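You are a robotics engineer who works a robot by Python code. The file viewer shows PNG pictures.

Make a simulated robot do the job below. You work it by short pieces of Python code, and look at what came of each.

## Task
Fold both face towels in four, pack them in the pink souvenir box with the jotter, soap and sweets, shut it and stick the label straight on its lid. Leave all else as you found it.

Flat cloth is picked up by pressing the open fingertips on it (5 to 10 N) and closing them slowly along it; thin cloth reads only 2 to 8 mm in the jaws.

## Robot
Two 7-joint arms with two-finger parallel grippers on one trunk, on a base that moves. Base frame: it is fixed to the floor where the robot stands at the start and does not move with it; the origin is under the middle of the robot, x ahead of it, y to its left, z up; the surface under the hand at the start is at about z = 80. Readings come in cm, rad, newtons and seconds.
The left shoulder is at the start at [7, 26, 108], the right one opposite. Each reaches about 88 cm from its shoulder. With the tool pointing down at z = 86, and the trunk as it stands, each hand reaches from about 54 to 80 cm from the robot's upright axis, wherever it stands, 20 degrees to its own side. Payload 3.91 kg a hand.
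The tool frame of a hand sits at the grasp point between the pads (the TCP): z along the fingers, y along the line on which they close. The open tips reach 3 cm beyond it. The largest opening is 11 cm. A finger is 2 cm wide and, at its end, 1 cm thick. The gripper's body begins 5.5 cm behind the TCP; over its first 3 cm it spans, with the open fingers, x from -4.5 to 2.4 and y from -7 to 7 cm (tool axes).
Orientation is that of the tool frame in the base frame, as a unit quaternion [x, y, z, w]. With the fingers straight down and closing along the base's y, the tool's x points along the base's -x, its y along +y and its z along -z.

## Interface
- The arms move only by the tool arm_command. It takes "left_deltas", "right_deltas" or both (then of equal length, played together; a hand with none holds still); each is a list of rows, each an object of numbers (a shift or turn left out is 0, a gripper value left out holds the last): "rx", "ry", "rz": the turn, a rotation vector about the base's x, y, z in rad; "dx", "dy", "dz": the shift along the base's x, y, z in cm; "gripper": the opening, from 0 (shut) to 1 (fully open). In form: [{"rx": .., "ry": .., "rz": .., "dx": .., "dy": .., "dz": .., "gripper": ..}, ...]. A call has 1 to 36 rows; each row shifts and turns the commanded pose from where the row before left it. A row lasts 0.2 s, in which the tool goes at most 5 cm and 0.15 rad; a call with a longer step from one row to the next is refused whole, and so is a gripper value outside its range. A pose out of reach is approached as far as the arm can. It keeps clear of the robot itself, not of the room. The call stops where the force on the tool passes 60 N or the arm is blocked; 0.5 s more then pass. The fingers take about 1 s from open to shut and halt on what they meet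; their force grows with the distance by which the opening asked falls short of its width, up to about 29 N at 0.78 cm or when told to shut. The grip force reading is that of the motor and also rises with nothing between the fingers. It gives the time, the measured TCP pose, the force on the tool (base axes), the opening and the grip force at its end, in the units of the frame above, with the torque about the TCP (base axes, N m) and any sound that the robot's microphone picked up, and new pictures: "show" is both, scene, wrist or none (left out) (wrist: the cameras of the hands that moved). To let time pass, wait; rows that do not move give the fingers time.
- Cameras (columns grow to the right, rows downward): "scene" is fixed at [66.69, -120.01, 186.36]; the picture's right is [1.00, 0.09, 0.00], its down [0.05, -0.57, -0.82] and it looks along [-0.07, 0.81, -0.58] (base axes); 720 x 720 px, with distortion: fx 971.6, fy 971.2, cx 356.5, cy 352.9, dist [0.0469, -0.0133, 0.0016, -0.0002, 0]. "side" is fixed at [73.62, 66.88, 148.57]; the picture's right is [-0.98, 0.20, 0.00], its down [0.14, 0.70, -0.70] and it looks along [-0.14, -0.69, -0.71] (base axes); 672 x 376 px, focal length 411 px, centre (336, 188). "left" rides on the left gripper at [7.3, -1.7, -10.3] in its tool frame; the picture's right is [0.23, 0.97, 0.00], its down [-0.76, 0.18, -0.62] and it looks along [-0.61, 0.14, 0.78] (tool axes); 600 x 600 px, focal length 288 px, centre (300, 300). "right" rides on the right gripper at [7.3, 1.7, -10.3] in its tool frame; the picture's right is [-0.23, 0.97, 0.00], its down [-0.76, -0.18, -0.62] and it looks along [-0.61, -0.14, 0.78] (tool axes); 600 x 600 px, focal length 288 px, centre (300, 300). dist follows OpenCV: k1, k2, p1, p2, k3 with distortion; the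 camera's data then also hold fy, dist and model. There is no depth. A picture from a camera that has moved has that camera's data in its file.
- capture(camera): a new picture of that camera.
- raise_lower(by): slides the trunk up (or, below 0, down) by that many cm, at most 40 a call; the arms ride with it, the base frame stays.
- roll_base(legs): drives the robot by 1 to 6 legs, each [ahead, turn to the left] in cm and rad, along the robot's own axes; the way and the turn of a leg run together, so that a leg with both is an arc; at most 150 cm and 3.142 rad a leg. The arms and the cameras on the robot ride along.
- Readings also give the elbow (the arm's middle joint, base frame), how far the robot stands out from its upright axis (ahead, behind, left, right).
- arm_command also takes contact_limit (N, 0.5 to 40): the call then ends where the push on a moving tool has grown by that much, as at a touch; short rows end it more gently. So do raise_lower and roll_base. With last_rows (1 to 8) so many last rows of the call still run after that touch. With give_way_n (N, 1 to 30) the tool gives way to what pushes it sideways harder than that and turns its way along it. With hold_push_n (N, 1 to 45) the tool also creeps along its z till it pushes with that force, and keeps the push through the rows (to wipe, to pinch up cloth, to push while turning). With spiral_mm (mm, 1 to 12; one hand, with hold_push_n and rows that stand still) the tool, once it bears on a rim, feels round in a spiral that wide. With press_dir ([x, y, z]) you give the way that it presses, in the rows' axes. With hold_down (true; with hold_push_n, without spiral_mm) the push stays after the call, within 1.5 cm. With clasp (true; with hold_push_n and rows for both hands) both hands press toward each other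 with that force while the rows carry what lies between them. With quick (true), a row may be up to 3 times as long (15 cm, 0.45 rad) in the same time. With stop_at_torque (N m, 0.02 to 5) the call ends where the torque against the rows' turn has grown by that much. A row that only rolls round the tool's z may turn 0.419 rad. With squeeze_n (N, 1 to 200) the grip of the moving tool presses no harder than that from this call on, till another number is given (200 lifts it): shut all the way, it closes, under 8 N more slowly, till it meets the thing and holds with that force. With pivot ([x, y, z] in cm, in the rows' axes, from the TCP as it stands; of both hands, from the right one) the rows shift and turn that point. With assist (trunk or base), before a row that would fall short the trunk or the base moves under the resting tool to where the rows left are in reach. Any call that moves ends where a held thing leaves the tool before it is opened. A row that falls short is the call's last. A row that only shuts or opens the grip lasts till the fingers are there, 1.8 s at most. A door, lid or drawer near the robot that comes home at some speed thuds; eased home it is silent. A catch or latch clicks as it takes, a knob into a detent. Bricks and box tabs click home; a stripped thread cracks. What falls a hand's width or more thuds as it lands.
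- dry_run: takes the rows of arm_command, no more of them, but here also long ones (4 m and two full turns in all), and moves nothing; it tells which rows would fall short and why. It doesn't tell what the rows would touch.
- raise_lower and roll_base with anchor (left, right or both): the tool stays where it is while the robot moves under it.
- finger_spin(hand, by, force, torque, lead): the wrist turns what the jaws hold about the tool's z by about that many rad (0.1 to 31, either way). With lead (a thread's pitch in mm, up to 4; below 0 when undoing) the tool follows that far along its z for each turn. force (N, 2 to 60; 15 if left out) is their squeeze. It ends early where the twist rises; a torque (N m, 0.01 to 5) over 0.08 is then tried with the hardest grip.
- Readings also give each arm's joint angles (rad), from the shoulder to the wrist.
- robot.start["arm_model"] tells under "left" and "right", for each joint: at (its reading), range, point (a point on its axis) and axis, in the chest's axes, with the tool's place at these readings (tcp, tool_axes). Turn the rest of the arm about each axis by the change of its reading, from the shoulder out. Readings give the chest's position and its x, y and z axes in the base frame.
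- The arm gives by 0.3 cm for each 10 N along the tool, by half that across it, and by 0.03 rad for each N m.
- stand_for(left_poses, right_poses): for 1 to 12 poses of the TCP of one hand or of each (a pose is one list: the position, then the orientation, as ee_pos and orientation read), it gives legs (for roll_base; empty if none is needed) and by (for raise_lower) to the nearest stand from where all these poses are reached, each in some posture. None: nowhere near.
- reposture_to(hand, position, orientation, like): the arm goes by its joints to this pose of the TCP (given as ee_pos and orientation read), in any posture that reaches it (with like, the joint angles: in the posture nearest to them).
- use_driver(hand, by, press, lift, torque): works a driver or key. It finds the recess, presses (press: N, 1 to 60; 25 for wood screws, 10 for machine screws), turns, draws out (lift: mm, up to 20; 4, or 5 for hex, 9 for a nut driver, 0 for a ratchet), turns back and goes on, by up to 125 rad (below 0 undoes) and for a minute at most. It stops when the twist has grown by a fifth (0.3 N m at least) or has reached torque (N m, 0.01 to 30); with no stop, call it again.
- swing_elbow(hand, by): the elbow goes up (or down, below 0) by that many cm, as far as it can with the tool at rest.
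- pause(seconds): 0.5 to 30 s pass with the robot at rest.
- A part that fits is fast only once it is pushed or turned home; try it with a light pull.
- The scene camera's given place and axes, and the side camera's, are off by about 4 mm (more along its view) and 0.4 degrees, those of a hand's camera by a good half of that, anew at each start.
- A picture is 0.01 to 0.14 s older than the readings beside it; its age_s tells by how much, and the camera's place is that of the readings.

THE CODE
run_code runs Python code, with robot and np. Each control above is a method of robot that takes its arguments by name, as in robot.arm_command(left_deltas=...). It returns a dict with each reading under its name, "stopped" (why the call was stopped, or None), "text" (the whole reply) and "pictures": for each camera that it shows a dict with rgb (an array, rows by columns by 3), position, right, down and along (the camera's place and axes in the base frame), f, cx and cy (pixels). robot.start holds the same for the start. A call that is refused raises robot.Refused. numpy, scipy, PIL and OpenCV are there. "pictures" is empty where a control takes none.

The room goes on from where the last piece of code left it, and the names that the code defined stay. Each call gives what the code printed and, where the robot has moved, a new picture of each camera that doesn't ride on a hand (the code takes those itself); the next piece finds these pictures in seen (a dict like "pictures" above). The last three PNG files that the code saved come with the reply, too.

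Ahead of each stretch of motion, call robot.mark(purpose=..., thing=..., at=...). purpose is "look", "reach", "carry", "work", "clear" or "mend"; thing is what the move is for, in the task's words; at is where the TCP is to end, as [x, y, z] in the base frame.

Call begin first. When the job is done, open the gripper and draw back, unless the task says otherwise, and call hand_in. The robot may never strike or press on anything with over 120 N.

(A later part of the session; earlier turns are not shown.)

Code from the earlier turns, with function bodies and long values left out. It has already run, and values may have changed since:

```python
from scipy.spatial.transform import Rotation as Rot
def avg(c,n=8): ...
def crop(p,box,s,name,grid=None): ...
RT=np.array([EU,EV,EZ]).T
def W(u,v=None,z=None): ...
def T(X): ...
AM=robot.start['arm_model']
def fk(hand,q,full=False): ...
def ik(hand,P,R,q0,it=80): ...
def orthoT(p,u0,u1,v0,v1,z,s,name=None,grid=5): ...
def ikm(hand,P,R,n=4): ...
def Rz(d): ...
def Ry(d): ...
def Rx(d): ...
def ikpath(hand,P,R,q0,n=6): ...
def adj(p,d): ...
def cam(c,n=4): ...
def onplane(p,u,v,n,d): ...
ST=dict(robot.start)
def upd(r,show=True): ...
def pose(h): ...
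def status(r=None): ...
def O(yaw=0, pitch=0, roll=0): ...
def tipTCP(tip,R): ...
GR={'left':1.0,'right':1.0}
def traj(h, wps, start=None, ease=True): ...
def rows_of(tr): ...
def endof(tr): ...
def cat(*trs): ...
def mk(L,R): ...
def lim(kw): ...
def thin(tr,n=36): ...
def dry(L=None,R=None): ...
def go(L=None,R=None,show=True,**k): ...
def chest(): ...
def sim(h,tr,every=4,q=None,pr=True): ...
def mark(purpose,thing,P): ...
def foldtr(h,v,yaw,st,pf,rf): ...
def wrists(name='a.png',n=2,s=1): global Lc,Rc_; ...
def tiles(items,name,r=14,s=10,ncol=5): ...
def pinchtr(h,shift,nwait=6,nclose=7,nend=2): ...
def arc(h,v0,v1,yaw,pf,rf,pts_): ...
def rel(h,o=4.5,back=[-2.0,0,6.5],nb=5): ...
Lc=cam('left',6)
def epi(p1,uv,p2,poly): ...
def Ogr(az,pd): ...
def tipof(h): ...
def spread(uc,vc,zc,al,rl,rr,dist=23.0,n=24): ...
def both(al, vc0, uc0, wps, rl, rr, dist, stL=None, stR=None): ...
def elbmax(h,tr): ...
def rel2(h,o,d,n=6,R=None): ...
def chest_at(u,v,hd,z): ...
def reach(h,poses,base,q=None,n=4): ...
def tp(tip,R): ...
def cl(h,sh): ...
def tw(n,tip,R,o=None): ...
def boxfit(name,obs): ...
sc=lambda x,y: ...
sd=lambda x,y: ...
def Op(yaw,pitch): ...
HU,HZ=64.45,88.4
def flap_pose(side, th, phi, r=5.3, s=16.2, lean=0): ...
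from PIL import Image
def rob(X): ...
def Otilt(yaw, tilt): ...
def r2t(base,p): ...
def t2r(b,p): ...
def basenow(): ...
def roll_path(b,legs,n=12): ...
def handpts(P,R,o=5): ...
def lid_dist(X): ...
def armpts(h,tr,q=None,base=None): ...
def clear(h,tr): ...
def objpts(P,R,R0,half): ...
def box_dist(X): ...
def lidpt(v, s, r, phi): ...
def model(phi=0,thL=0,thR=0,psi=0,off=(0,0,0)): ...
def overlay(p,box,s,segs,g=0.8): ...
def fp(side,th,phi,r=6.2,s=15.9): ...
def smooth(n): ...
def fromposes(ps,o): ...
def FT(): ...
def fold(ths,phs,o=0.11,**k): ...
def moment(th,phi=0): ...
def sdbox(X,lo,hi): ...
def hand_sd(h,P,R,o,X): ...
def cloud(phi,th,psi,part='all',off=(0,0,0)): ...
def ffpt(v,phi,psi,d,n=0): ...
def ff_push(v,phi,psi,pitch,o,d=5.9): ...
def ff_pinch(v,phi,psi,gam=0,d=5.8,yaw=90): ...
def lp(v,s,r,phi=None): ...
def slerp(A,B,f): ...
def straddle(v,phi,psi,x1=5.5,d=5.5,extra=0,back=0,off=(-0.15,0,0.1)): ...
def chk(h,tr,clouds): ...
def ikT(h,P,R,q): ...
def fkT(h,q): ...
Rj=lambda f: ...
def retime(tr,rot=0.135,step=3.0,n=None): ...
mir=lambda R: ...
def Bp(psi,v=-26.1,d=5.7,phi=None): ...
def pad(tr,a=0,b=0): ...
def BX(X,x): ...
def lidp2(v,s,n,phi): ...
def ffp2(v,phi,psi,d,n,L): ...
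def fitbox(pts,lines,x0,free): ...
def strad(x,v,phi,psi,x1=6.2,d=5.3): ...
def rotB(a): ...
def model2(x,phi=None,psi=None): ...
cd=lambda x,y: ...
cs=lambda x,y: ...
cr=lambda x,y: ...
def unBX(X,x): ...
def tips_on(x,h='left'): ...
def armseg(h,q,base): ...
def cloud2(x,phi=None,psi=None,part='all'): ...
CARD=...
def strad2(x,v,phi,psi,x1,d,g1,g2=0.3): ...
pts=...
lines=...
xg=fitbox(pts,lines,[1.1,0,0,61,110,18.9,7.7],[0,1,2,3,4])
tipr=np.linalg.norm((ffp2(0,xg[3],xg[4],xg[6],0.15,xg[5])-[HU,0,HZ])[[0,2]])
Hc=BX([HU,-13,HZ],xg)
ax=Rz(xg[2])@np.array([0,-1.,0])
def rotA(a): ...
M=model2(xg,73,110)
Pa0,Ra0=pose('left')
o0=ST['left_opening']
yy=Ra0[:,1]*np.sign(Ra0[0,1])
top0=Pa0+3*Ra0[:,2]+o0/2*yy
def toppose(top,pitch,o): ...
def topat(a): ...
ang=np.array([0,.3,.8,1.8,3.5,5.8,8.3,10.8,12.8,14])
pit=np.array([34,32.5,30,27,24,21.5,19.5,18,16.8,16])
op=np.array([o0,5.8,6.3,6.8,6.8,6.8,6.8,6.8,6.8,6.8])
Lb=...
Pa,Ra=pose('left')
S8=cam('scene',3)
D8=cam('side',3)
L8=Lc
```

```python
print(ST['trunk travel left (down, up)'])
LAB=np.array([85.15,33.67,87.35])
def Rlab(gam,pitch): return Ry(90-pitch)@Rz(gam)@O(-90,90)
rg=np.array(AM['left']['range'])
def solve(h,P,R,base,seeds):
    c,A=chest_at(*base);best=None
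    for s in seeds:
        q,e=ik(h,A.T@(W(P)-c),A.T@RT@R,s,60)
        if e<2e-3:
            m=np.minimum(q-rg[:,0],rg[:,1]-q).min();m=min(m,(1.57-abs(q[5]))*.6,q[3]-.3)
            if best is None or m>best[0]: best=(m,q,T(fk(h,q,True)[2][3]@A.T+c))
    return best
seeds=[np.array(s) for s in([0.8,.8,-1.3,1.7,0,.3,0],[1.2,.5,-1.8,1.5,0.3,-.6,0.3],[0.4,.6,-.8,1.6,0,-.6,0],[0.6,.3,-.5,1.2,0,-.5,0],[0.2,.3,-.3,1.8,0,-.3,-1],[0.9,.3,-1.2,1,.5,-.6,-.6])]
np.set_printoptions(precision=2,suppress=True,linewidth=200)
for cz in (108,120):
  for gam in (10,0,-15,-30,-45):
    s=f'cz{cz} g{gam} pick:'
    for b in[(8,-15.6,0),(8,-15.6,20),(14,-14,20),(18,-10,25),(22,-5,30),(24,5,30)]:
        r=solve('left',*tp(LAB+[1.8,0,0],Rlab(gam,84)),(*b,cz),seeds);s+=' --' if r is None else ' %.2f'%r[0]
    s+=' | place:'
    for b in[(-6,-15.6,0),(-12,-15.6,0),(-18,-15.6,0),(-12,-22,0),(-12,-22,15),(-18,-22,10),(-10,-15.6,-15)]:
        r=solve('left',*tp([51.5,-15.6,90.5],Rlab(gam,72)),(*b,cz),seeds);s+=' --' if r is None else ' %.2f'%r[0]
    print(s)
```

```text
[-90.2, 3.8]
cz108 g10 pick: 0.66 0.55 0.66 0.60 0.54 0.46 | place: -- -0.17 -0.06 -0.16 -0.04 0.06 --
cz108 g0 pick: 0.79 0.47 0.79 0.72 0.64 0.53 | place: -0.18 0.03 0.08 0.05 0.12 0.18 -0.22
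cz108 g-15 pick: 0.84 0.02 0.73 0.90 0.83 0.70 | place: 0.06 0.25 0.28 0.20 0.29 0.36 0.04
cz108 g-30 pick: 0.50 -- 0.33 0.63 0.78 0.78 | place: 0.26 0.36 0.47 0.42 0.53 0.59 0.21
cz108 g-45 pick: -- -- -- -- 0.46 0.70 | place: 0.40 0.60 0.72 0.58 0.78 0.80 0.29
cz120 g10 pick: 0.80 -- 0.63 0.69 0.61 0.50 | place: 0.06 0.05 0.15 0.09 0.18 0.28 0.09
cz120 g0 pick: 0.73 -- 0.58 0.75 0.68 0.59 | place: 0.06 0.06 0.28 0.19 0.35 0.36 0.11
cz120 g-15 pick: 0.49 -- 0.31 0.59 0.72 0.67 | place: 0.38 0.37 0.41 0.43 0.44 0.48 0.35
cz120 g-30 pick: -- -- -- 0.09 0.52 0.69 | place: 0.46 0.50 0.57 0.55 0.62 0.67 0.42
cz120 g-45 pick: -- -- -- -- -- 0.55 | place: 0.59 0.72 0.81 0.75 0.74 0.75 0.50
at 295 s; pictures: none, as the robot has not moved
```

```python
def simb(h,tr,base,q,every=4):
    c,A=chest_at(*base);em=0;zmin=200
    for i in range(len(tr[0])):
        q,e=ik(h,A.T@(W(tr[0][i])-c),A.T@RT@tr[1][i],q,30);pw=T(fk(h,q,True)[2]@A.T+c);em=max(em,e);zmin=min(zmin,pw[3:,2].min())
        if every and(i%every==0 or i==len(tr[0])-1): print(i,tr[0][i],'e%.3f'%e,q,'elb',pw[3],'j5',pw[4],'j6',pw[5])
    print('max e',round(em,3),'lowest joint',round(zmin,1));return q
G=-20;CZ=113
Pa,Ra=pose('left');RP=Rlab(G,86);TIP=LAB+[1.6,0,0]
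b1=(8.13,-15.64,0.6,CZ)
A3=traj('left',[(3,Pa+[-.5,0,5],Ra,6),(8,[48,8,100],O(-95,22),4)])
q=sim('left',A3,11)
q=simb('left',pad(tuple(x[-1:] for x in A3),0,0),(8.13,-15.64,.6,126),q,0);q=simb('left',tuple(x[-1:] for x in A3),b1,q,1)
A4=retime(traj('left',[tw(8,[68,32,93],slerp(O(-95,22),RP,.7),3.2),tw(6,TIP-6*RP[:,2],RP,3),tw(4,TIP,RP,3)],start=endof(A3)))
q=simb('left',A4,b1,q,3)
RQ=Rlab(G-1.4,75)
A5=retime(traj('left',[tw(5,TIP+[-8,0,5],RP),tw(8,[70,5,97],RQ),tw(6,[69.5,-15.6,96],RQ)],start=endof(A4)))
q=simb('left',A5,b1,q,3)
for u0 in(-6,-10,-14):
    A6=traj('left',[tw(5,[51.5,-15.6,90.5],RQ)],start=(*tp([69.5+u0-8.13,-15.6,96],RQ),0))
    q2=simb('left',A6,(u0,-15.64,.6,CZ),q,5)
    RB2=Ry(-12)@O(180,0,25)
    o=reach('right',[tp([58,-30,100],RB2),tp([59,-15.6,88.5],RB2)],(u0,-15.64,.6,CZ),n=10);print('B',[round(a[0],3) for a in o],o[-1][1:],'arm-arm',np.linalg.norm(armseg('left',q2,(u0,-15.64,.6,CZ))[:,None]-armseg('right',o[-1][2],(u0,-15.64,.6,CZ))[None],axis=2).min())
```

```text
0 [ 47.25 -13.09  90.09] e0.000 [ 1.32 -0.1  -2.19  1.75 -1.11 -0.64  1.87] elb [ 50.11   4.57 127.96] j5 [ 44.05 -14.31 115.51]
11 [ 48.   8. 100.] e0.001 [ 1.55  0.5  -2.23  2.3  -1.11 -0.83  1.62] elb [ 48.43  26.98 136.38] j5 [ 44.15   7.2  124.6 ]
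max e 0.052 lowest joint 112.2
0 [ 48.   8. 100.] e0.073 [ 2.62  0.36 -2.54  2.48 -0.67 -0.03  1.68] elb [ 35.03  22.25 142.91] j5 [ 40.95   7.67 125.58] j6 [ 43.37   7.73 118.21]
max e 0.073 lowest joint 113.0
0 [ 48.   8. 100.] e0.073 [ 2.62  0.36 -2.54  2.48 -0.67 -0.03  1.68] elb [ 35.03  22.25 142.91] j5 [ 40.95   7.67 125.58] j6 [ 43.37   7.73 118.21]
3 [51.17 13.7  99.01] e0.085 [ 2.53  0.72 -2.54  2.48 -0.8  -0.29  1.36] elb [ 33.73  34.28 135.73] j5 [ 41.58  16.38 122.85] j6 [ 43.53  15.56 115.39]
6 [55.56 20.95 97.61] e0.000 [ 2.47  1.16 -2.53  2.44 -0.77 -0.49  0.86] elb [ 26.81  44.62 124.4 ] j5 [ 40.03  26.44 117.86] j6 [ 42.42  23.48 111.1 ]
9 [60.36 27.89 96.  ] e0.000 [ 2.35  1.44 -2.52  2.19 -0.44 -0.38  0.28] elb [ 20.87  47.82 115.84] j5 [ 40.36  35.67 111.28] j6 [ 45.09  31.61 106.68]
12 [66.35 33.23 93.71] e0.000 [ 2.05  1.39 -2.53  1.87  0.13 -0.15  0.03] elb [ 23.24  47.43 114.67] j5 [ 42.85  41.34 103.42] j6 [ 49.39  38.24 100.64]
15 [72.9  35.75 90.16] e0.000 [ 1.65  1.16 -2.48  1.47  0.65  0.01  0.14] elb [ 31.62  44.48 111.94] j5 [47.96 44.06 95.18] j6 [55.21 41.71 93.73]
18 [78.64 36.69 87.91] e0.000 [ 1.35  0.95 -2.33  1.    0.88  0.11  0.35] elb [ 37.27  40.19 105.71] j5 [53.32 45.11 89.39] j6 [60.83 43.2  89.16]
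21 [83.4  35.   87.57] e0.000 [ 1.28  0.81 -2.25  0.75  0.83  0.16  0.46] elb [ 40.67  36.42 103.06] j5 [58.  43.1 88.8] j6 [65.59 41.51 88.82]
22 [83.94 34.7  87.55] e0.001 [ 1.27  0.79 -2.24  0.73  0.83  0.17  0.47] elb [ 41.04  35.92 102.75] j5 [58.52 42.75 88.75] j6 [66.12 41.2  88.79]
max e 0.099 lowest joint 88.4
0 [83.94 34.7  87.55] e0.001 [ 1.27  0.79 -2.24  0.73  0.83  0.17  0.47] elb [ 41.04  35.92 102.75] j5 [58.52 42.75 88.75] j6 [66.12 41.2  88.79]
3 [79.84 34.7  90.12] e0.000 [ 1.44  0.95 -2.37  1.09  0.82  0.06  0.32] elb [ 37.88  40.16 107.77] j5 [54.62 43.44 91.73] j6 [62.03 41.2  91.37]
6 [74.77 33.97 93.27] e0.000 [ 1.64  1.11 -2.47  1.44  0.75  0.    0.16] elb [ 33.18  43.66 111.91] j5 [49.73 43.15 95.35] j6 [56.99 40.51 94.75]
9 [71.31 26.63 95.41] e0.000 [ 1.81  1.16 -2.52  1.8   0.6  -0.2   0.02] elb [ 31.28  44.62 114.56] j5 [47.21 37.41 98.98] j6 [53.72 33.32 98.  ]
12 [69.09 18.24 96.77] e0.000 [ 1.85  1.1  -2.5   2.03  0.54 -0.46 -0.02] elb [ 33.4   43.43 115.95] j5 [ 46.52  30.73 101.3 ] j6 [ 51.7   25.05 100.3 ]
15 [67.61  9.62 97.6 ] e0.000 [ 1.83  0.93 -2.44  2.18  0.53 -0.73  0.  ] elb [ 38.42  39.92 117.02] j5 [ 47.06  23.45 102.8 ] j6 [ 50.45  16.53 101.93]
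18 [67.13  0.85 97.6 ] e0.000 [ 1.77  0.71 -2.36  2.21  0.55 -0.98  0.03] elb [ 44.62  33.67 116.85] j5 [ 48.49  15.36 102.77] j6 [ 50.04   7.79 102.17]
21 [66.92 -7.93 97.15] e0.000 [ 1.73  0.47 -2.27  2.15  0.47 -1.18  0.15] elb [ 49.43  25.71 116.45] j5 [ 49.97   6.69 102.8 ] j6 [ 49.83  -0.98 101.72]
24 [ 66.8  -14.51  96.72] e0.000 [ 1.63  0.34 -2.05  2.07  0.13 -1.28  0.34] elb [ 51.33  20.89 113.65] j5 [ 50.8   -0.22 103.55] j6 [ 49.72  -7.56 101.3 ]
max e 0.001 lowest joint 88.4
0 [ 52.67 -14.51  96.72] e0.000 [ 1.63  0.34 -2.05  2.07  0.13 -1.28  0.34] elb [ 37.2   20.89 113.65] j5 [ 36.67  -0.22 103.55] j6 [ 35.59  -7.56 101.3 ]
5 [ 48.8  -14.51  91.22] e0.000 [ 1.89 -0.04 -2.54  2.11 -0.07 -1.45  1.16] elb [ 37.38   7.56 122.38] j5 [ 33.79  -4.35 102.54] j6 [31.71 -7.58 95.81]
max e 0.001 lowest joint 94.5
B [np.float64(0.0), np.float64(0.0)] (array([ 38.86, -46.62, 114.14]), array([ 1.6 ,  0.22, -1.56,  1.27, -1.12,  0.06, -0.54])) arm-arm 16.899970601710113
0 [ 48.67 -14.51  96.72] e0.000 [ 1.63  0.34 -2.05  2.07  0.13 -1.28  0.34] elb [ 33.2   20.89 113.65] j5 [ 32.67  -0.22 103.55] j6 [ 31.59  -7.56 101.3 ]
5 [ 48.8  -14.51  91.22] e0.001 [ 1.72  0.14 -2.48  1.98  0.61 -1.28  0.32] elb [ 34.33  14.37 116.21] j5 [32.84 -0.18 97.93] j6 [31.73 -7.56 95.82]
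max e 0.001 lowest joint 94.5
B [np.float64(0.0), np.float64(0.0)] (array([ 35.14, -43.26, 114.71]), array([ 1.62,  0.14, -1.61,  1.01, -1.1 ,  0.17, -0.68])) arm-arm 16.892379587390035
0 [ 44.67 -14.51  96.72] e0.000 [ 1.63  0.34 -2.05  2.07  0.13 -1.28  0.34] elb [ 29.2   20.89 113.65] j5 [ 28.67  -0.22 103.55] j6 [ 27.59  -7.56 101.3 ]
5 [ 48.8  -14.51  91.22] e0.000 [ 1.62  0.25 -2.28  1.86  0.38 -1.14  0.32] elb [ 29.95  17.81 112.98] j5 [31.75 -0.14 98.06] j6 [31.71 -7.56 95.8 ]
max e 0.0 lowest joint 94.5
B [np.float64(0.001), np.float64(0.0)] (array([ 30.9 , -37.24, 115.16]), array([ 1.64, -0.02, -1.73,  0.61, -1.08,  0.39, -0.85])) arm-arm 16.905100698337876
at 295 s; pictures: none, as the robot has not moved
```

```python
Pa,Ra=pose('left')
L=traj('left',[(5,Pa+[0,1.5,6],Ra,6.8)])
mark('clear','lid of the box',L[0][-1])
go(L)
wrists('a.png',2)
S8=cam('scene',3);D8=cam('side',3);L8=Lc
Image.fromarray(np.hstack([overlay(D8,(250,80,450,280),3.2,[]),overlay(S8,(285,320,485,520),3.2,[])])).save('c.png')
```

```text
t 296.5 stopped: None
  > left joints allow a turn about the tool's z of: [5.061, -1.047]
left [ 47.25 -11.52  95.76] z [ 0.29 -0.   -0.96] x [-0.01  1.   -0.01] F [-0.19 -0.25 -0.2 ] open 6.78 grip 0.0 elbow [ 51.51   5.8  132.5 ] q [ 1.44 -0.07 -2.13  1.93 -1.21 -0.58  2.01]
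right [ 66.41 -15.73  88.48] z [ 0.11  0.42 -0.9 ] x [0.99 0.   0.12] F [ 0.3  -0.95 -0.3 ] open 5.04 grip 0.1 elbow [ 49.01 -42.49 122.5 ] q [ 1.13  0.11 -1.73  0.97 -0.75 -0.03 -0.81]
base [  8.13 -15.64] 0.6 chest z 139.06 out [68.0, 28.0, 32.0, 35.0]
at 297 s; pictures: scene, side, a.png, c.png
```

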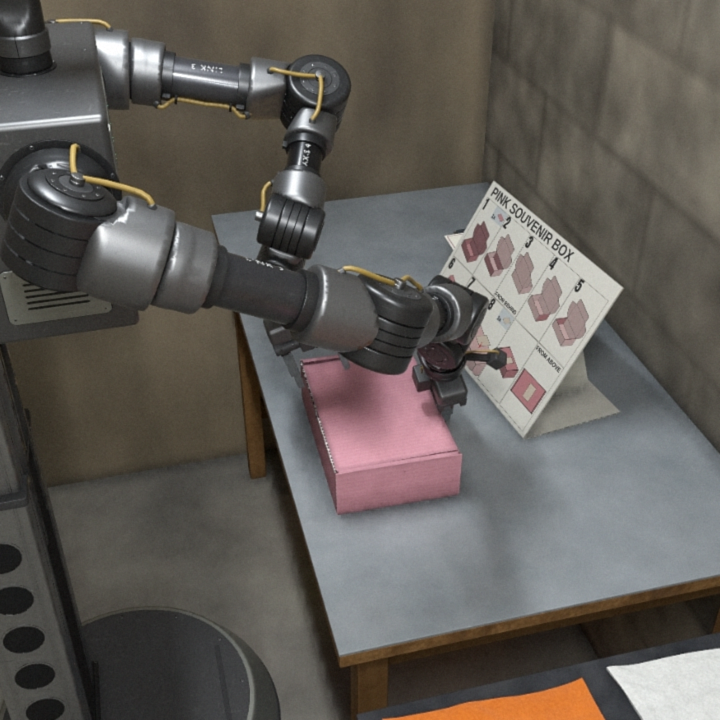

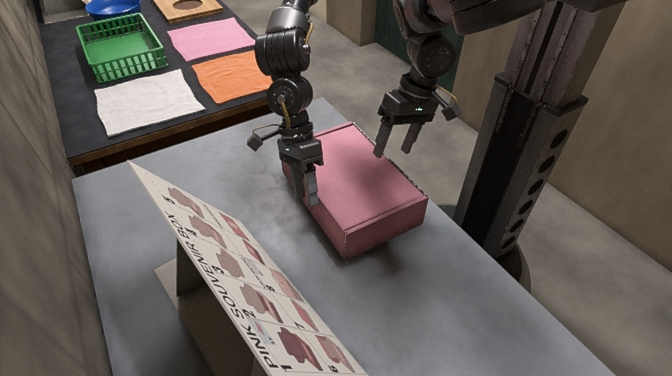

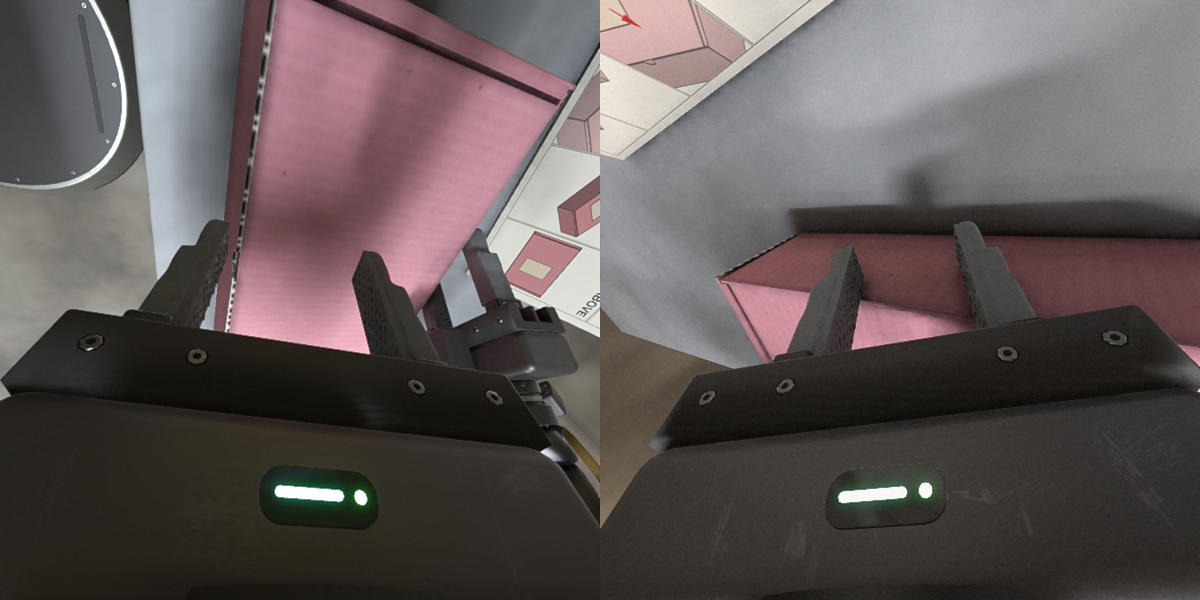

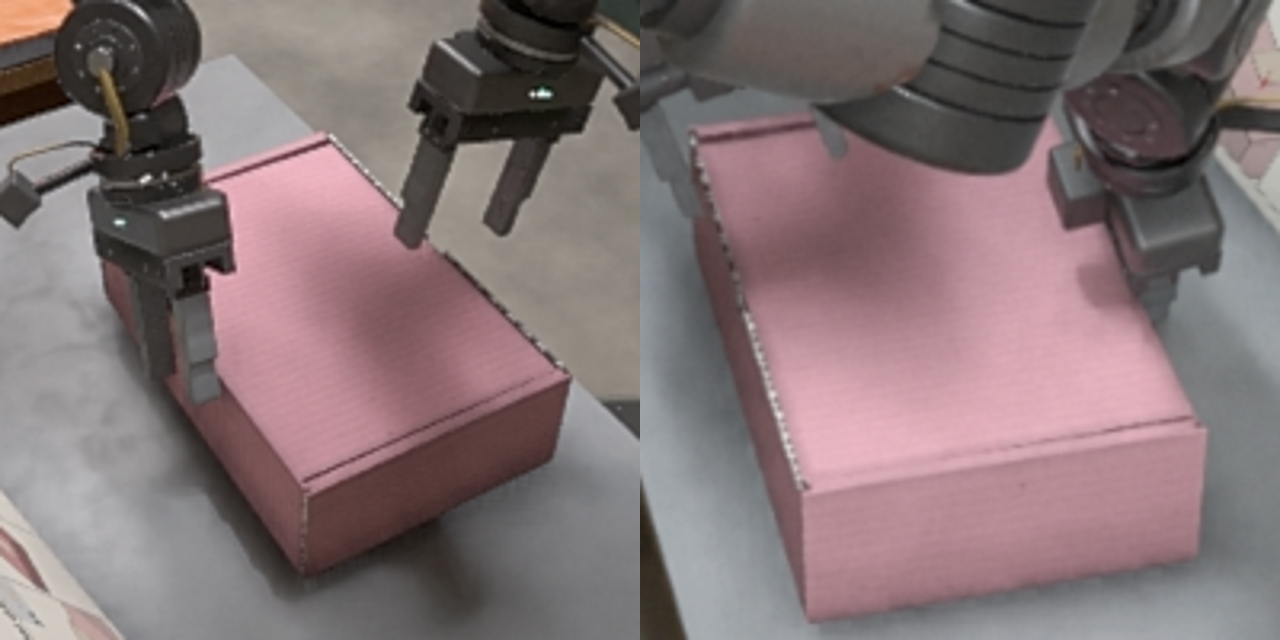

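```python
G=-15;CZ=120
RP=Rlab(G,84);TIP=LAB+[1.62,0,0];Pa,Ra=pose('left');Pb,Rb_=pose('right')
RB2=Ry(-10)@O(180,0,12)
A3=retime(traj('left',[(6,[52,7,98],slerp(Ra,RP,.25),5),(9,[66,32,96],slerp(Ra,RP,.72),3.2)]))
B3=retime(traj('right',[(4,Pb+[.5,-2,7],Rb_,4),(8,[64,-33,97],RB2,0.6),(len(A3[0])-13,None,None,None)]))
print(lim(mk(A3,B3)));q=sim('left',A3,5);sim('right',B3,5);dry(A3,B3)
xs=xg.copy();xs[0]=0.95;Cs=cloud2(xs,90,90);chk('right',B3,lambda i:Cs);chk('left',A3,lambda i:np.vstack([Cs,CARD]))
print('arm-arm',min(np.linalg.norm(a[0][:,None]-b[0][None],axis=2).min() for a,b in zip(armpts('left',A3),armpts('right',B3))))
for cz in(132,126,120): q=simb('left',tuple(x[-1:] for x in A3),(8.13,-15.64,.6,cz),q,1)
A4=retime(traj('left',[tw(7,TIP-5*RP[:,2],RP,3),tw(4,TIP,RP,3)],start=endof(A3)))
q=simb('left',A4,(8.13,-15.64,.6,CZ),q,3);chk('left',A4,lambda i:CARD)
```

```text
{'left_deltas': (19, np.float64(2.84), np.float64(0.056)), 'right_deltas': (19, np.float64(2.74), np.float64(0.035))}
0 [ 47.25 -11.52  95.76] e0.000 [ 1.44 -0.06 -2.13  1.93 -1.21 -0.58  2.01] elb [ 51.5    5.85 132.52] j5 [ 43.67 -13.15 121.29]
5 [49.93 -0.12 97.45] e0.000 [ 1.49  0.24 -2.25  2.16 -1.11 -0.91  1.86] elb [ 51.39  17.38 133.97] j5 [ 44.22  -0.95 121.29]
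10 [54.76 13.18 97.77] e0.000 [ 1.36  0.9  -2.27  2.13 -0.06 -0.99  0.43] elb [ 38.63  38.84 131.76] j5 [ 42.39  21.11 116.94]
15 [61.8  25.47 96.73] e0.000 [ 1.26  1.07 -2.3   1.77  0.44 -0.51  0.03] elb [ 32.74  42.75 130.85] j5 [ 41.78  33.01 111.57]
19 [66. 32. 96.] e0.000 [ 1.13  1.03 -2.27  1.42  0.68 -0.23  0.06] elb [ 32.71  41.9  127.99] j5 [ 42.78  38.77 107.08]
0 [ 66.41 -15.73  88.48] e0.000 [ 1.13  0.11 -1.73  0.97 -0.75 -0.03 -0.81] elb [ 49.01 -42.38 122.53] j5 [ 63.61 -27.02 112.55]
5 [ 66.79 -18.96  95.83] e0.000 [ 1.25  0.25 -1.67  1.23 -0.88 -0.08 -0.69] elb [ 50.31 -47.56 126.94] j5 [ 64.2  -30.03 120.02]
10 [ 64.45 -30.89  96.9 ] e0.000 [ 1.3   0.5  -1.71  1.51 -0.98 -0.21 -0.65] elb [ 48.33 -56.5  129.32] j5 [ 61.57 -38.53 122.23]
15 [ 64. -33.  97.] e0.000 [ 1.31  0.53 -1.73  1.55 -1.   -0.24 -0.64] elb [ 47.94 -57.64 129.8 ] j5 [ 61.02 -39.61 122.57]
19 [ 64. -33.  97.] e0.000 [ 1.31  0.53 -1.73  1.55 -1.   -0.24 -0.64] elb [ 47.94 -57.64 129.8 ] j5 [ 61.02 -39.61 122.57]
{'left_deltas': (19, np.float64(2.84), np.float64(0.056)), 'right_deltas': (19, np.float64(2.74), np.float64(0.035))}
every row is in reach
 fing [-0.3 -0.1  0.5  1.8  3.1  3.6  3.9  4.3  4.6  4.9  5.2  5.6  5.8  5.8  5.8  5.8  5.8  5.8  5.8  5.8]
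 body [ 1.9  2.9  5.2  7.6  8.9  9.4  9.9 10.5 11.5 12.3 13.  13.5 13.6 13.6 13.6 13.6 13.6 13.6 13.6 13.6]
 fing [ 3.8  3.8  3.8  4.   4.3  4.7  5.4  7.1  9.2 11.4 13.7 16.  18.3 18.2 17.1 16.2 15.6 15.3 15.4 15.4]
 body [12.3 12.3 12.3 12.3 12.2 12.  11.8 12.  12.7 13.7 15.2 16.9 18.6 20.5 22.5 24.1 23.5 23.1 22.7 22.5]
arm-arm 24.55601259618809
0 [66. 32. 96.] e0.000 [ 1.33  1.17 -2.3   1.65  0.54 -0.26  0.  ] elb [ 30.37  44.55 125.98] j5 [ 42.83  39.02 106.95] j6 [ 49.12  35.63 103.93]
max e 0.0 lowest joint 101.6
0 [66. 32. 96.] e0.001 [ 1.51  1.28 -2.29  1.79  0.36 -0.28 -0.  ] elb [ 27.54  46.11 123.17] j5 [ 42.89  39.17 106.91] j6 [ 49.11  35.63 103.93]
max e 0.001 lowest joint 101.6
0 [66. 32. 96.] e0.000 [ 1.69  1.37 -2.25  1.9   0.14 -0.3   0.03] elb [ 24.67  47.1  119.27] j5 [ 42.97  39.26 106.96] j6 [ 49.12  35.63 103.93]
max e 0.0 lowest joint 101.6
0 [66. 32. 96.] e0.000 [ 1.69  1.37 -2.25  1.9   0.14 -0.3   0.03] elb [ 24.67  47.1  119.27] j5 [ 42.97  39.26 106.96] j6 [ 49.12  35.63 103.93]
3 [69.58 33.29 93.43] e0.000 [ 1.52  1.24 -2.27  1.68  0.44 -0.19  0.01] elb [ 28.76  45.66 117.3 ] j5 [ 45.21  40.5  101.45] j6 [51.96 37.42 99.2 ]
6 [76.15 35.26 89.35] e0.000 [ 1.25  1.   -2.2   1.19  0.74 -0.03  0.17] elb [ 35.34  41.18 111.27] j5 [50.64 42.11 93.57] j6 [57.99 39.98 92.33]
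9 [81.03 35.43 87.92] e0.000 [ 1.12  0.82 -2.1   0.79  0.8   0.09  0.33] elb [ 38.92  36.46 106.43] j5 [55.16 41.7  90.4 ] j6 [62.78 40.36 89.84]
12 [83.89 34.45 87.65] e0.001 [ 1.08  0.71 -2.05  0.58  0.76  0.17  0.39] elb [ 40.88  33.19 104.33] j5 [57.92 40.2  89.88] j6 [65.62 39.37 89.57]
max e 0.001 lowest joint 89.0
 fing [15.4 15.  14.1 13.1 12.4 12.3 12.4 12.7 12.9 12.9 12.6 12.4 12.4]
 body [22.5 21.9 20.5 18.8 16.9 15.2 14.  13.2 12.6 12.  11.3 10.8 10.6]
at 297 s; pictures: scene, side
```

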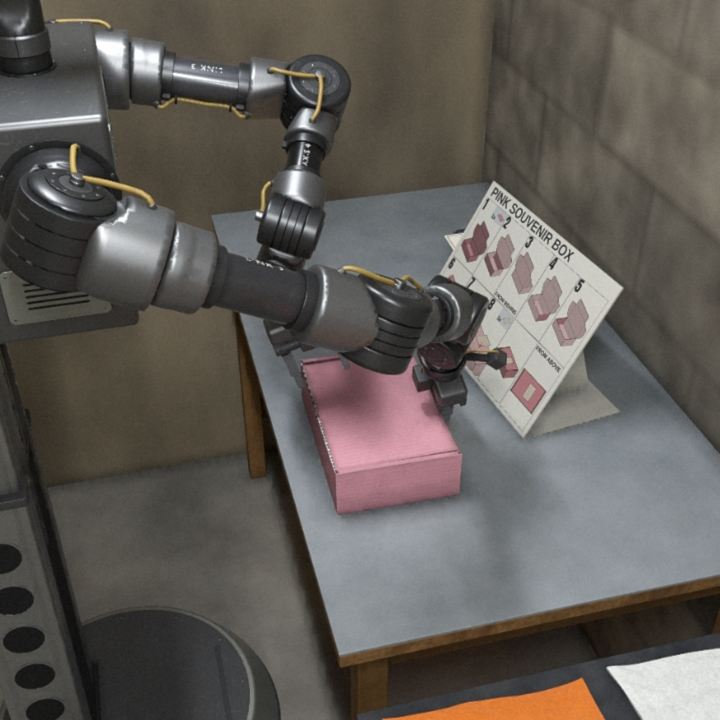

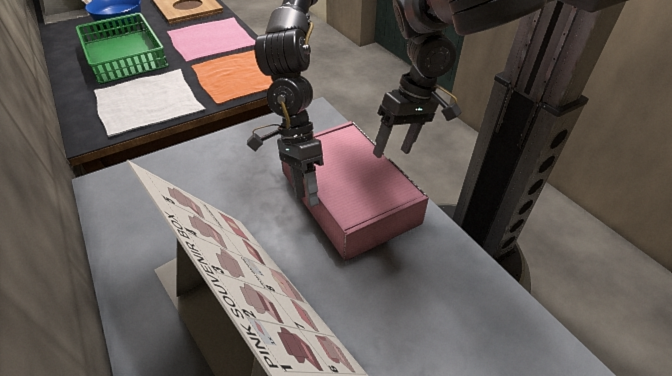

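```python
B3=retime(traj('right',[(2,Pb+[.7,0,1.5],Rb_,5),(3,Pb+[.6,-2.5,7],Rb_,4),(8,[64,-33,97],RB2,0.6),(len(A3[0])-14,None,None,None)]))
mark('reach','label',A3[0][-1])
go(A3,B3)
upd(robot.raise_lower(by=-19,anchor='both'))
A4=retime(traj('left',[tw(9,TIP-4.5*RP[:,2],RP,3)]));sim('left',A4,9);t=robot.dry_run(**mk(A4,None))['text'];print(t)
if 'every row' in t:
    mark('reach','label',tipTCP(TIP,RP))
    go(A4);FT()
wrists('a.png',3)
```

```text
t 300.8 stopped: None
  > left joints allow a turn about the tool's z of: [3.142, -3.316]
  > right joints allow a turn about the tool's z of: [3.84, -2.618]
left [66.09 31.97 96.02] z [ 0.89 -0.19 -0.42] x [ 0.18  0.98 -0.05] F [-0.76 -0.05  0.2 ] open 3.2 grip 0.1 elbow [ 31.16  42.38 127.1 ] q [ 1.02  1.06 -2.08  1.43  0.6  -0.2  -0.01]
right [ 63.97 -32.99  96.99] z [ 0.17  0.22 -0.96] x [ 0.99 -0.    0.17] F [ 0.34 -0.54 -0.6 ] open 0.76 grip 0.1 elbow [ 47.8  -57.74 129.7 ] q [ 1.3   0.53 -1.72  1.54 -1.   -0.24 -0.65]
base [  8.13 -15.64] 0.6 chest z 139.24 out [64.0, 28.0, 65.0, 50.0]
t 304.1 stopped: None
left [66.03 32.01 96.12] z [ 0.89 -0.18 -0.42] x [ 0.18  0.98 -0.05] F [-0.48 -0.15  0.  ] open 3.2 grip 0.1 elbow [ 24.04  47.21 118.2 ] q [ 1.48  1.38 -1.98  1.89  0.07 -0.3   0.01]
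right [ 64.   -32.96  97.09] z [ 0.17  0.21 -0.96] x [ 0.99 -0.    0.17] F [ 0.31 -0.64 -0.4 ] open 0.76 grip 0.0 elbow [ 48.32 -59.3  122.8 ] q [ 1.64  0.58 -1.6   1.77 -1.3  -0.02 -0.38]
base [  8.13 -15.64] 0.6 chest z 120.44 out [64.0, 28.0, 70.0, 51.0]
0 [66.03 32.01 96.12] e0.000 [ 1.48  1.38 -1.98  1.89  0.07 -0.3   0.01] elb [ 24.04  47.21 118.23] j5 [ 43.01  39.15 107.13]
9 [79.57 35.61 88.11] e0.000 [ 1.05  0.87 -1.91  0.89  0.71  0.15  0.18] elb [ 36.7   37.89 106.39] j5 [53.64 41.45 90.62]
every row is in reach
t 306.6 stopped: None
  > left joints allow a turn about the tool's z of: [3.491, -6.283]
left [79.56 35.56 88.  ] z [ 0.96 -0.26 -0.1 ] x [ 0.26  0.97 -0.03] F [-0.83 -0.24  0.3 ] open 2.9 grip 0.0 elbow [ 36.6   37.94 106.2 ] q [ 1.04  0.88 -1.89  0.89  0.71  0.15  0.17]
right [ 64.   -32.99  97.01] z [ 0.17  0.21 -0.96] x [ 0.99 -0.    0.17] F [ 0.27 -0.73 -0.5 ] open 0.76 grip 0.1 elbow [ 48.32 -59.3  122.7 ] q [ 1.65  0.58 -1.6   1.77 -1.3  -0.02 -0.38]
base [  8.13 -15.64] 0.6 chest z 120.29 out [76.0, 28.0, 63.0, 51.0]
left F [-0.83 -0.24  0.3 ] Tq [-0.04 -0.05  0.08] open 2.9 grip 0.0
right F [ 0.27 -0.73 -0.5 ] Tq [0.1  0.02 0.05] open 0.76 grip 0.1
at 307 s; pictures: scene, side, a.png
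```

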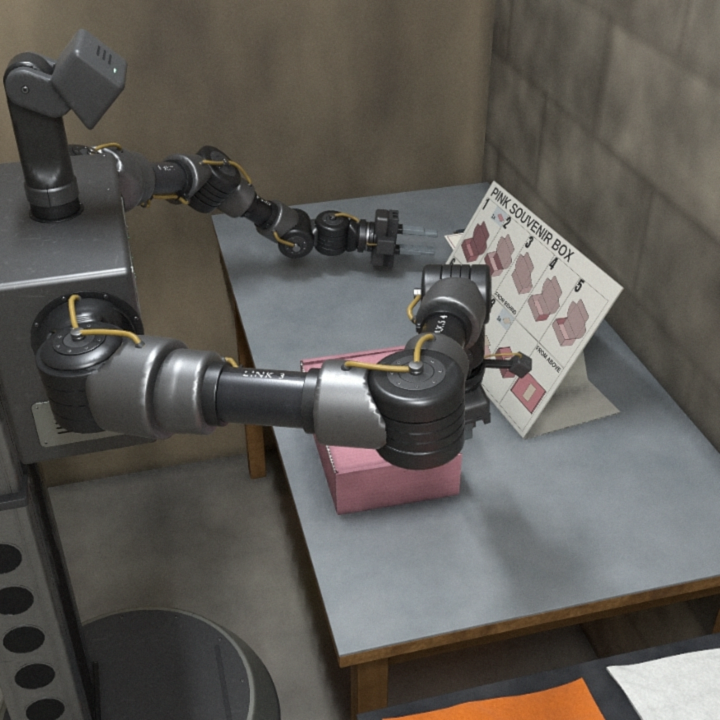

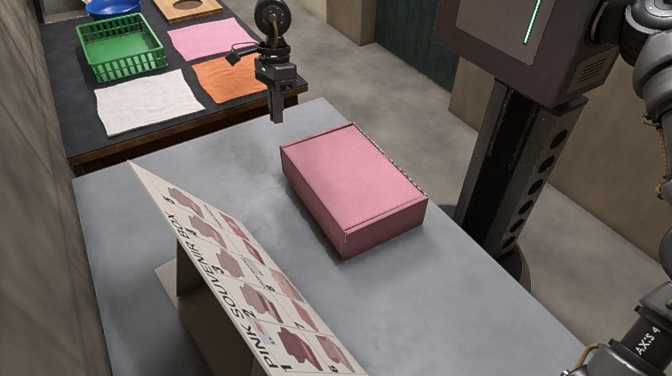

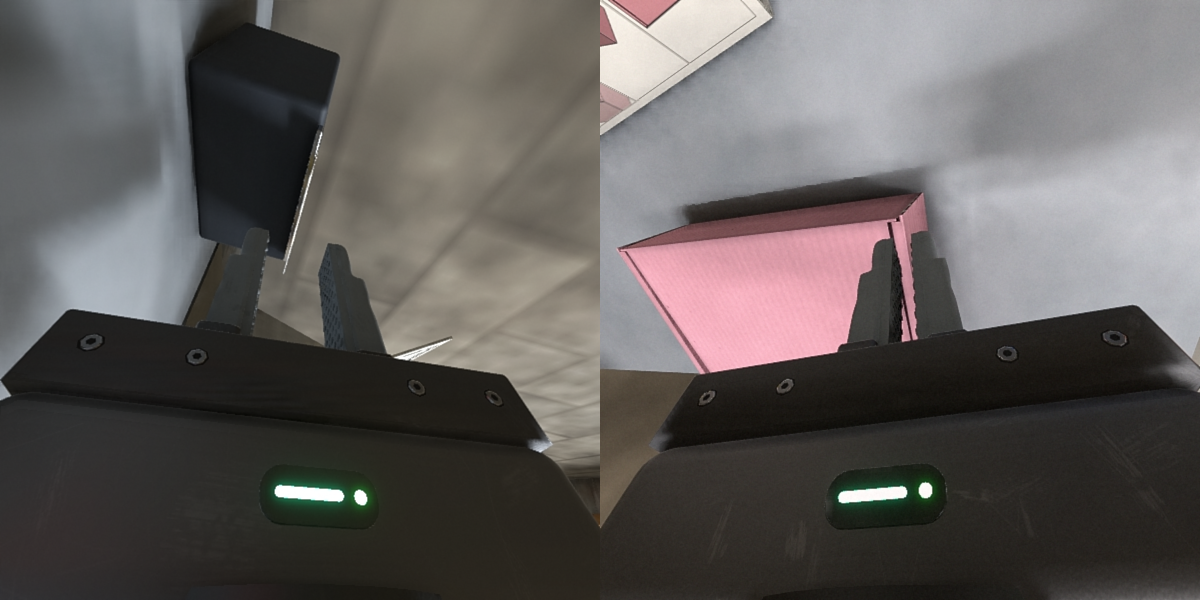

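```python
L9,R9=Lc,Rc_;D9=cam('side',4)
def rect(u0,u1,v0,v1,z): P=[[u0,v0,z],[u1,v0,z],[u1,v1,z],[u0,v1,z],[u0,v0,z]];return list(zip(P[:-1],P[1:]))
segs=np.array(rect(85.15,96.85,29.8,37.55,87.35)+rect(88.35,99.3,27.7,39.45,87.25)+rect(88.35,99.3,27.7,39.45,80.05),float)
Image.fromarray(np.hstack([overlay(L9,(180,10,360,290),3.5,segs,0.6),overlay(L9,(180,10,360,290),3.5,[],0.6)])).save('a.png')
crop(L9,(270,120,340,285),6,'b.png',10)
print(T(L9['position']))
```

```text
[71.49 45.29 87.46]
at 307 s; pictures: a.png, b.png
```

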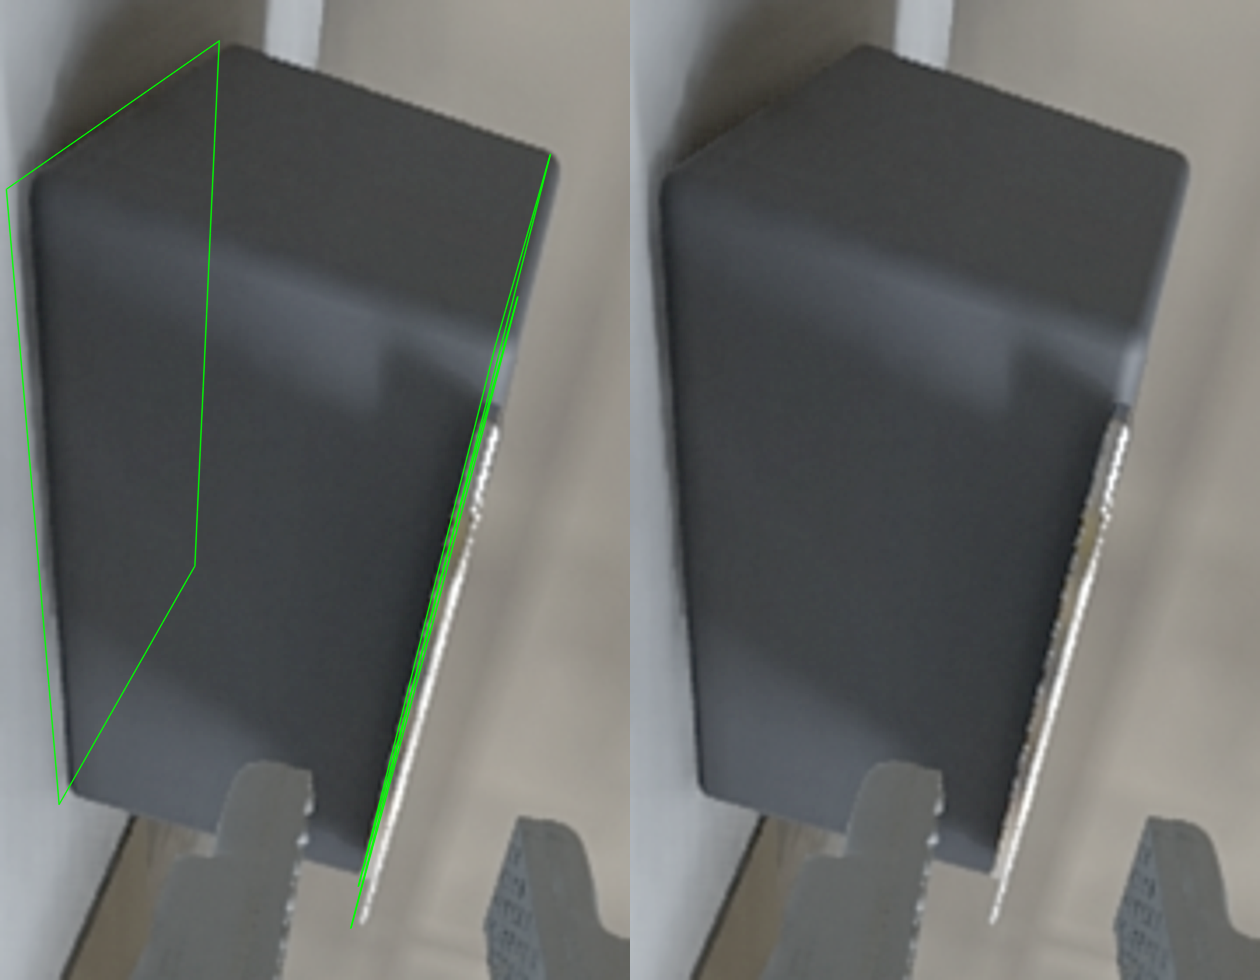

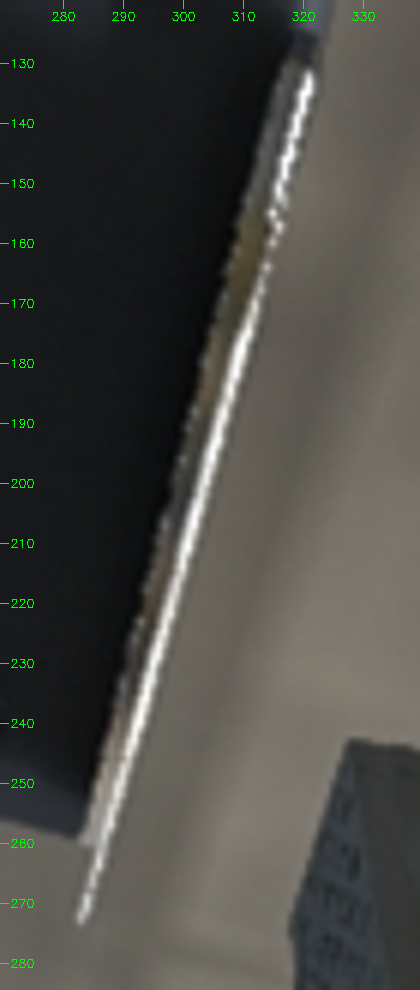

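```python
TIP=np.array([86.75,33.67,87.52])
A4=traj('left',[tw(5,TIP,RP,2.0)])
mark('reach','label',A4[0][-1])
go(A4,contact_limit=6);FT()
if ST['stopped'] is None:
    r=robot.arm_command(left_deltas=[{'gripper':0.0}],squeeze_n=20);GR['left']=0;upd(r);FT()
wrists('a.png',3);crop(Lc,(200,60,400,360),3.3,'b.png')
```

```text
t 309.1 stopped: None
  > left joints allow a turn about the tool's z of: [4.014, -6.283]
left [83.88 34.47 87.83] z [ 0.96 -0.26 -0.1 ] x [ 0.26  0.97 -0.02] F [-0.25 -0.12  0.3 ] open 2.0 grip 0.1 elbow [ 39.94  33.27 103.8 ] q [ 1.02  0.71 -1.8   0.6   0.65  0.28  0.22]
right [ 64.   -32.98  97.  ] z [ 0.17  0.21 -0.96] x [ 0.99 -0.    0.17] F [ 0.11 -0.89 -0.6 ] open 0.76 grip 0.1 elbow [ 48.32 -59.3  122.7 ] q [ 1.65  0.58 -1.6   1.77 -1.3  -0.02 -0.38]
base [  8.13 -15.64] 0.6 chest z 120.29 out [80.0, 28.0, 62.0, 51.0]
left F [-0.25 -0.12  0.3 ] Tq [-0.05 -0.05  0.03] open 2.0 grip 0.1
right F [ 0.11 -0.89 -0.6 ] Tq [ 0.11 -0.01  0.04] open 0.76 grip 0.1
t 310.5 stopped: None
  > left joints allow a turn about the tool's z of: [4.014, -6.283]
left [83.84 34.51 87.99] z [ 0.96 -0.26 -0.09] x [ 0.26  0.97 -0.02] F [-0.48 -0.15  3.5 ] open 0.04 grip 12.9 elbow [ 39.94  33.27 103.8 ] q [ 1.02  0.72 -1.8   0.6   0.65  0.27  0.22]
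right [ 63.97 -33.01  97.01] z [ 0.17  0.22 -0.96] x [ 0.99 -0.    0.17] F [ 0.21 -0.6  -0.4 ] open 0.76 grip 0.0 elbow [ 48.32 -59.3  122.7 ] q [ 1.65  0.58 -1.6   1.77 -1.3  -0.02 -0.38]
base [  8.13 -15.64] 0.6 chest z 120.29 out [80.0, 28.0, 62.0, 51.0]
left F [-0.48 -0.15  3.5 ] Tq [-0.07 -0.19  0.07] open 0.04 grip 12.9
right F [ 0.21 -0.6  -0.4 ] Tq [0.07 0.01 0.04] open 0.76 grip 0.0
at 310 s; pictures: scene, side, a.png, b.png
```

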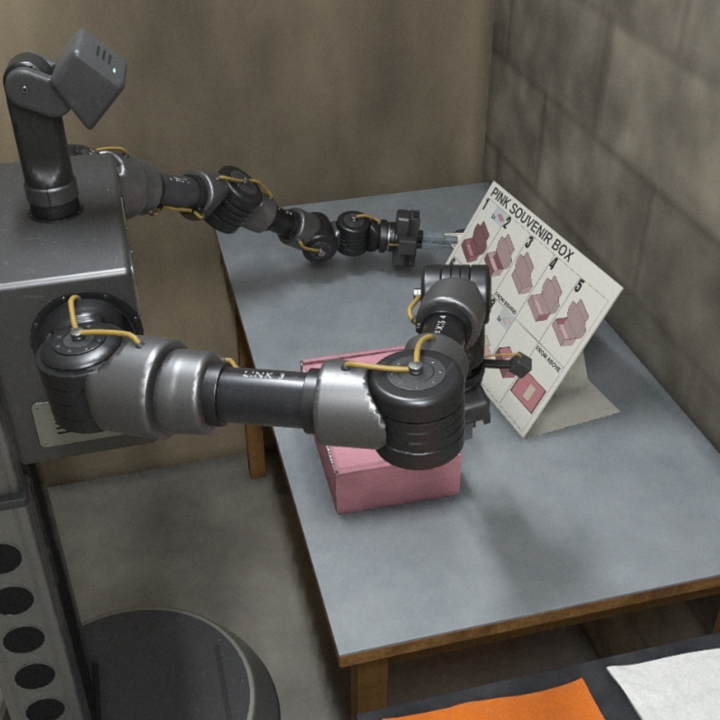

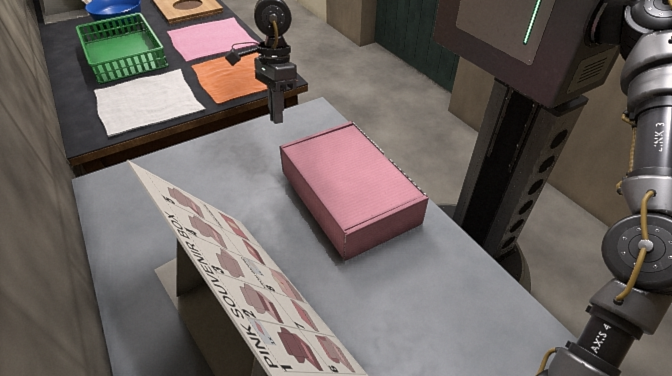

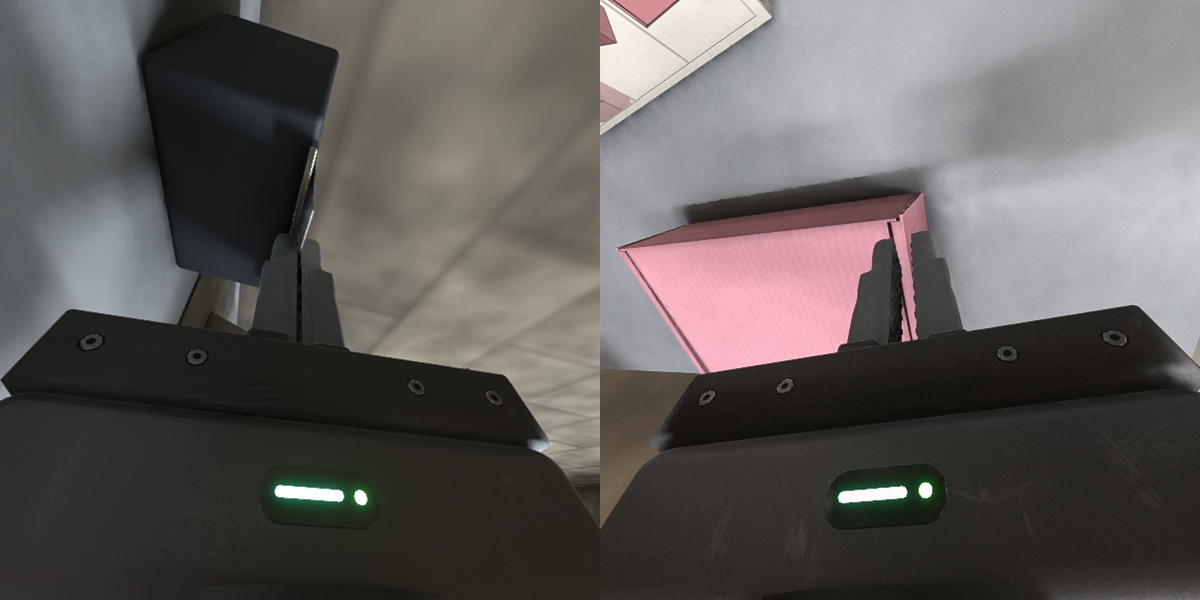

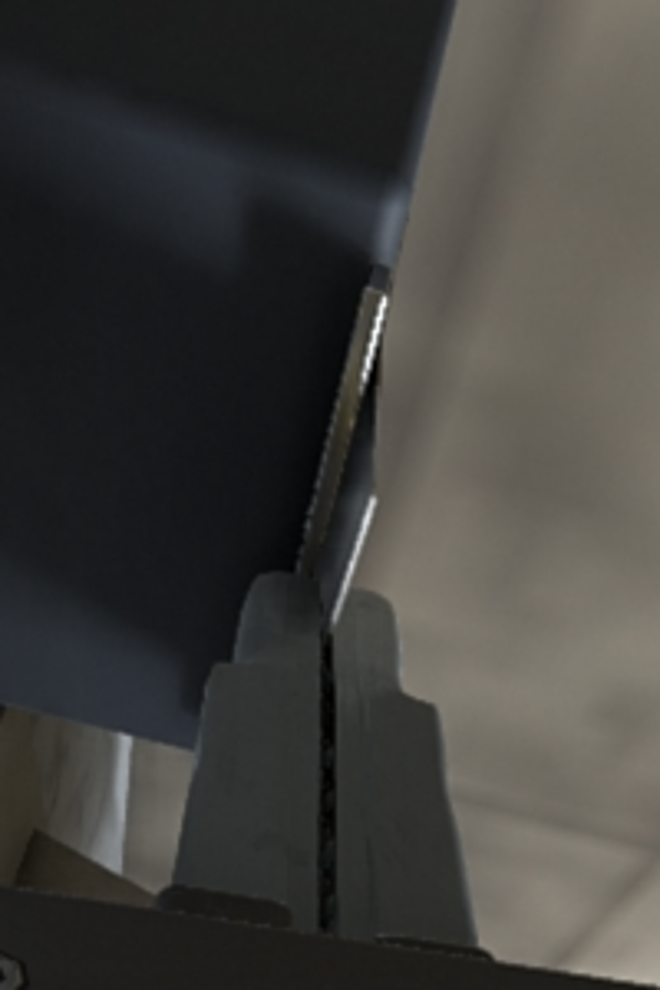

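```python
P0,Rr0=pose('left')
L=traj('left',[(6,P0+[-1.8,0,2.2],RP,None)])
mark('work','label',L[0][-1])
go(L,contact_limit=10);FT()
wrists('a.png',3);crop(Lc,(150,20,400,360),3,'b.png')
S9=cam('scene',3);crop(S9,(380,190,500,280),8,'c.png')
```

```text
t 312.2 stopped: None
  > left joints allow a turn about the tool's z of: [3.491, -6.283]
left [82.11 34.51 89.97] z [ 0.96 -0.26 -0.11] x [ 0.26  0.97 -0.03] F [-0.85 -0.02  0.2 ] open 0.04 grip 12.9 elbow [ 38.04  37.22 107.2 ] q [ 1.1   0.85 -1.87  0.88  0.62  0.15  0.16]
right [ 64.02 -32.98  96.99] z [ 0.17  0.21 -0.96] x [ 0.99 -0.    0.17] F [ 0.21 -0.6  -0.5 ] open 0.76 grip 0.0 elbow [ 48.32 -59.3  122.7 ] q [ 1.65  0.58 -1.6   1.77 -1.3  -0.02 -0.38]
base [  8.13 -15.64] 0.6 chest z 120.29 out [78.0, 28.0, 62.0, 51.0]
left F [-0.85 -0.02  0.2 ] Tq [-0.06 -0.07  0.04] open 0.04 grip 12.9
right F [ 0.21 -0.6  -0.5 ] Tq [0.09 0.01 0.04] open 0.76 grip 0.0
at 312 s; pictures: scene, side, a.png, b.png, c.png
```

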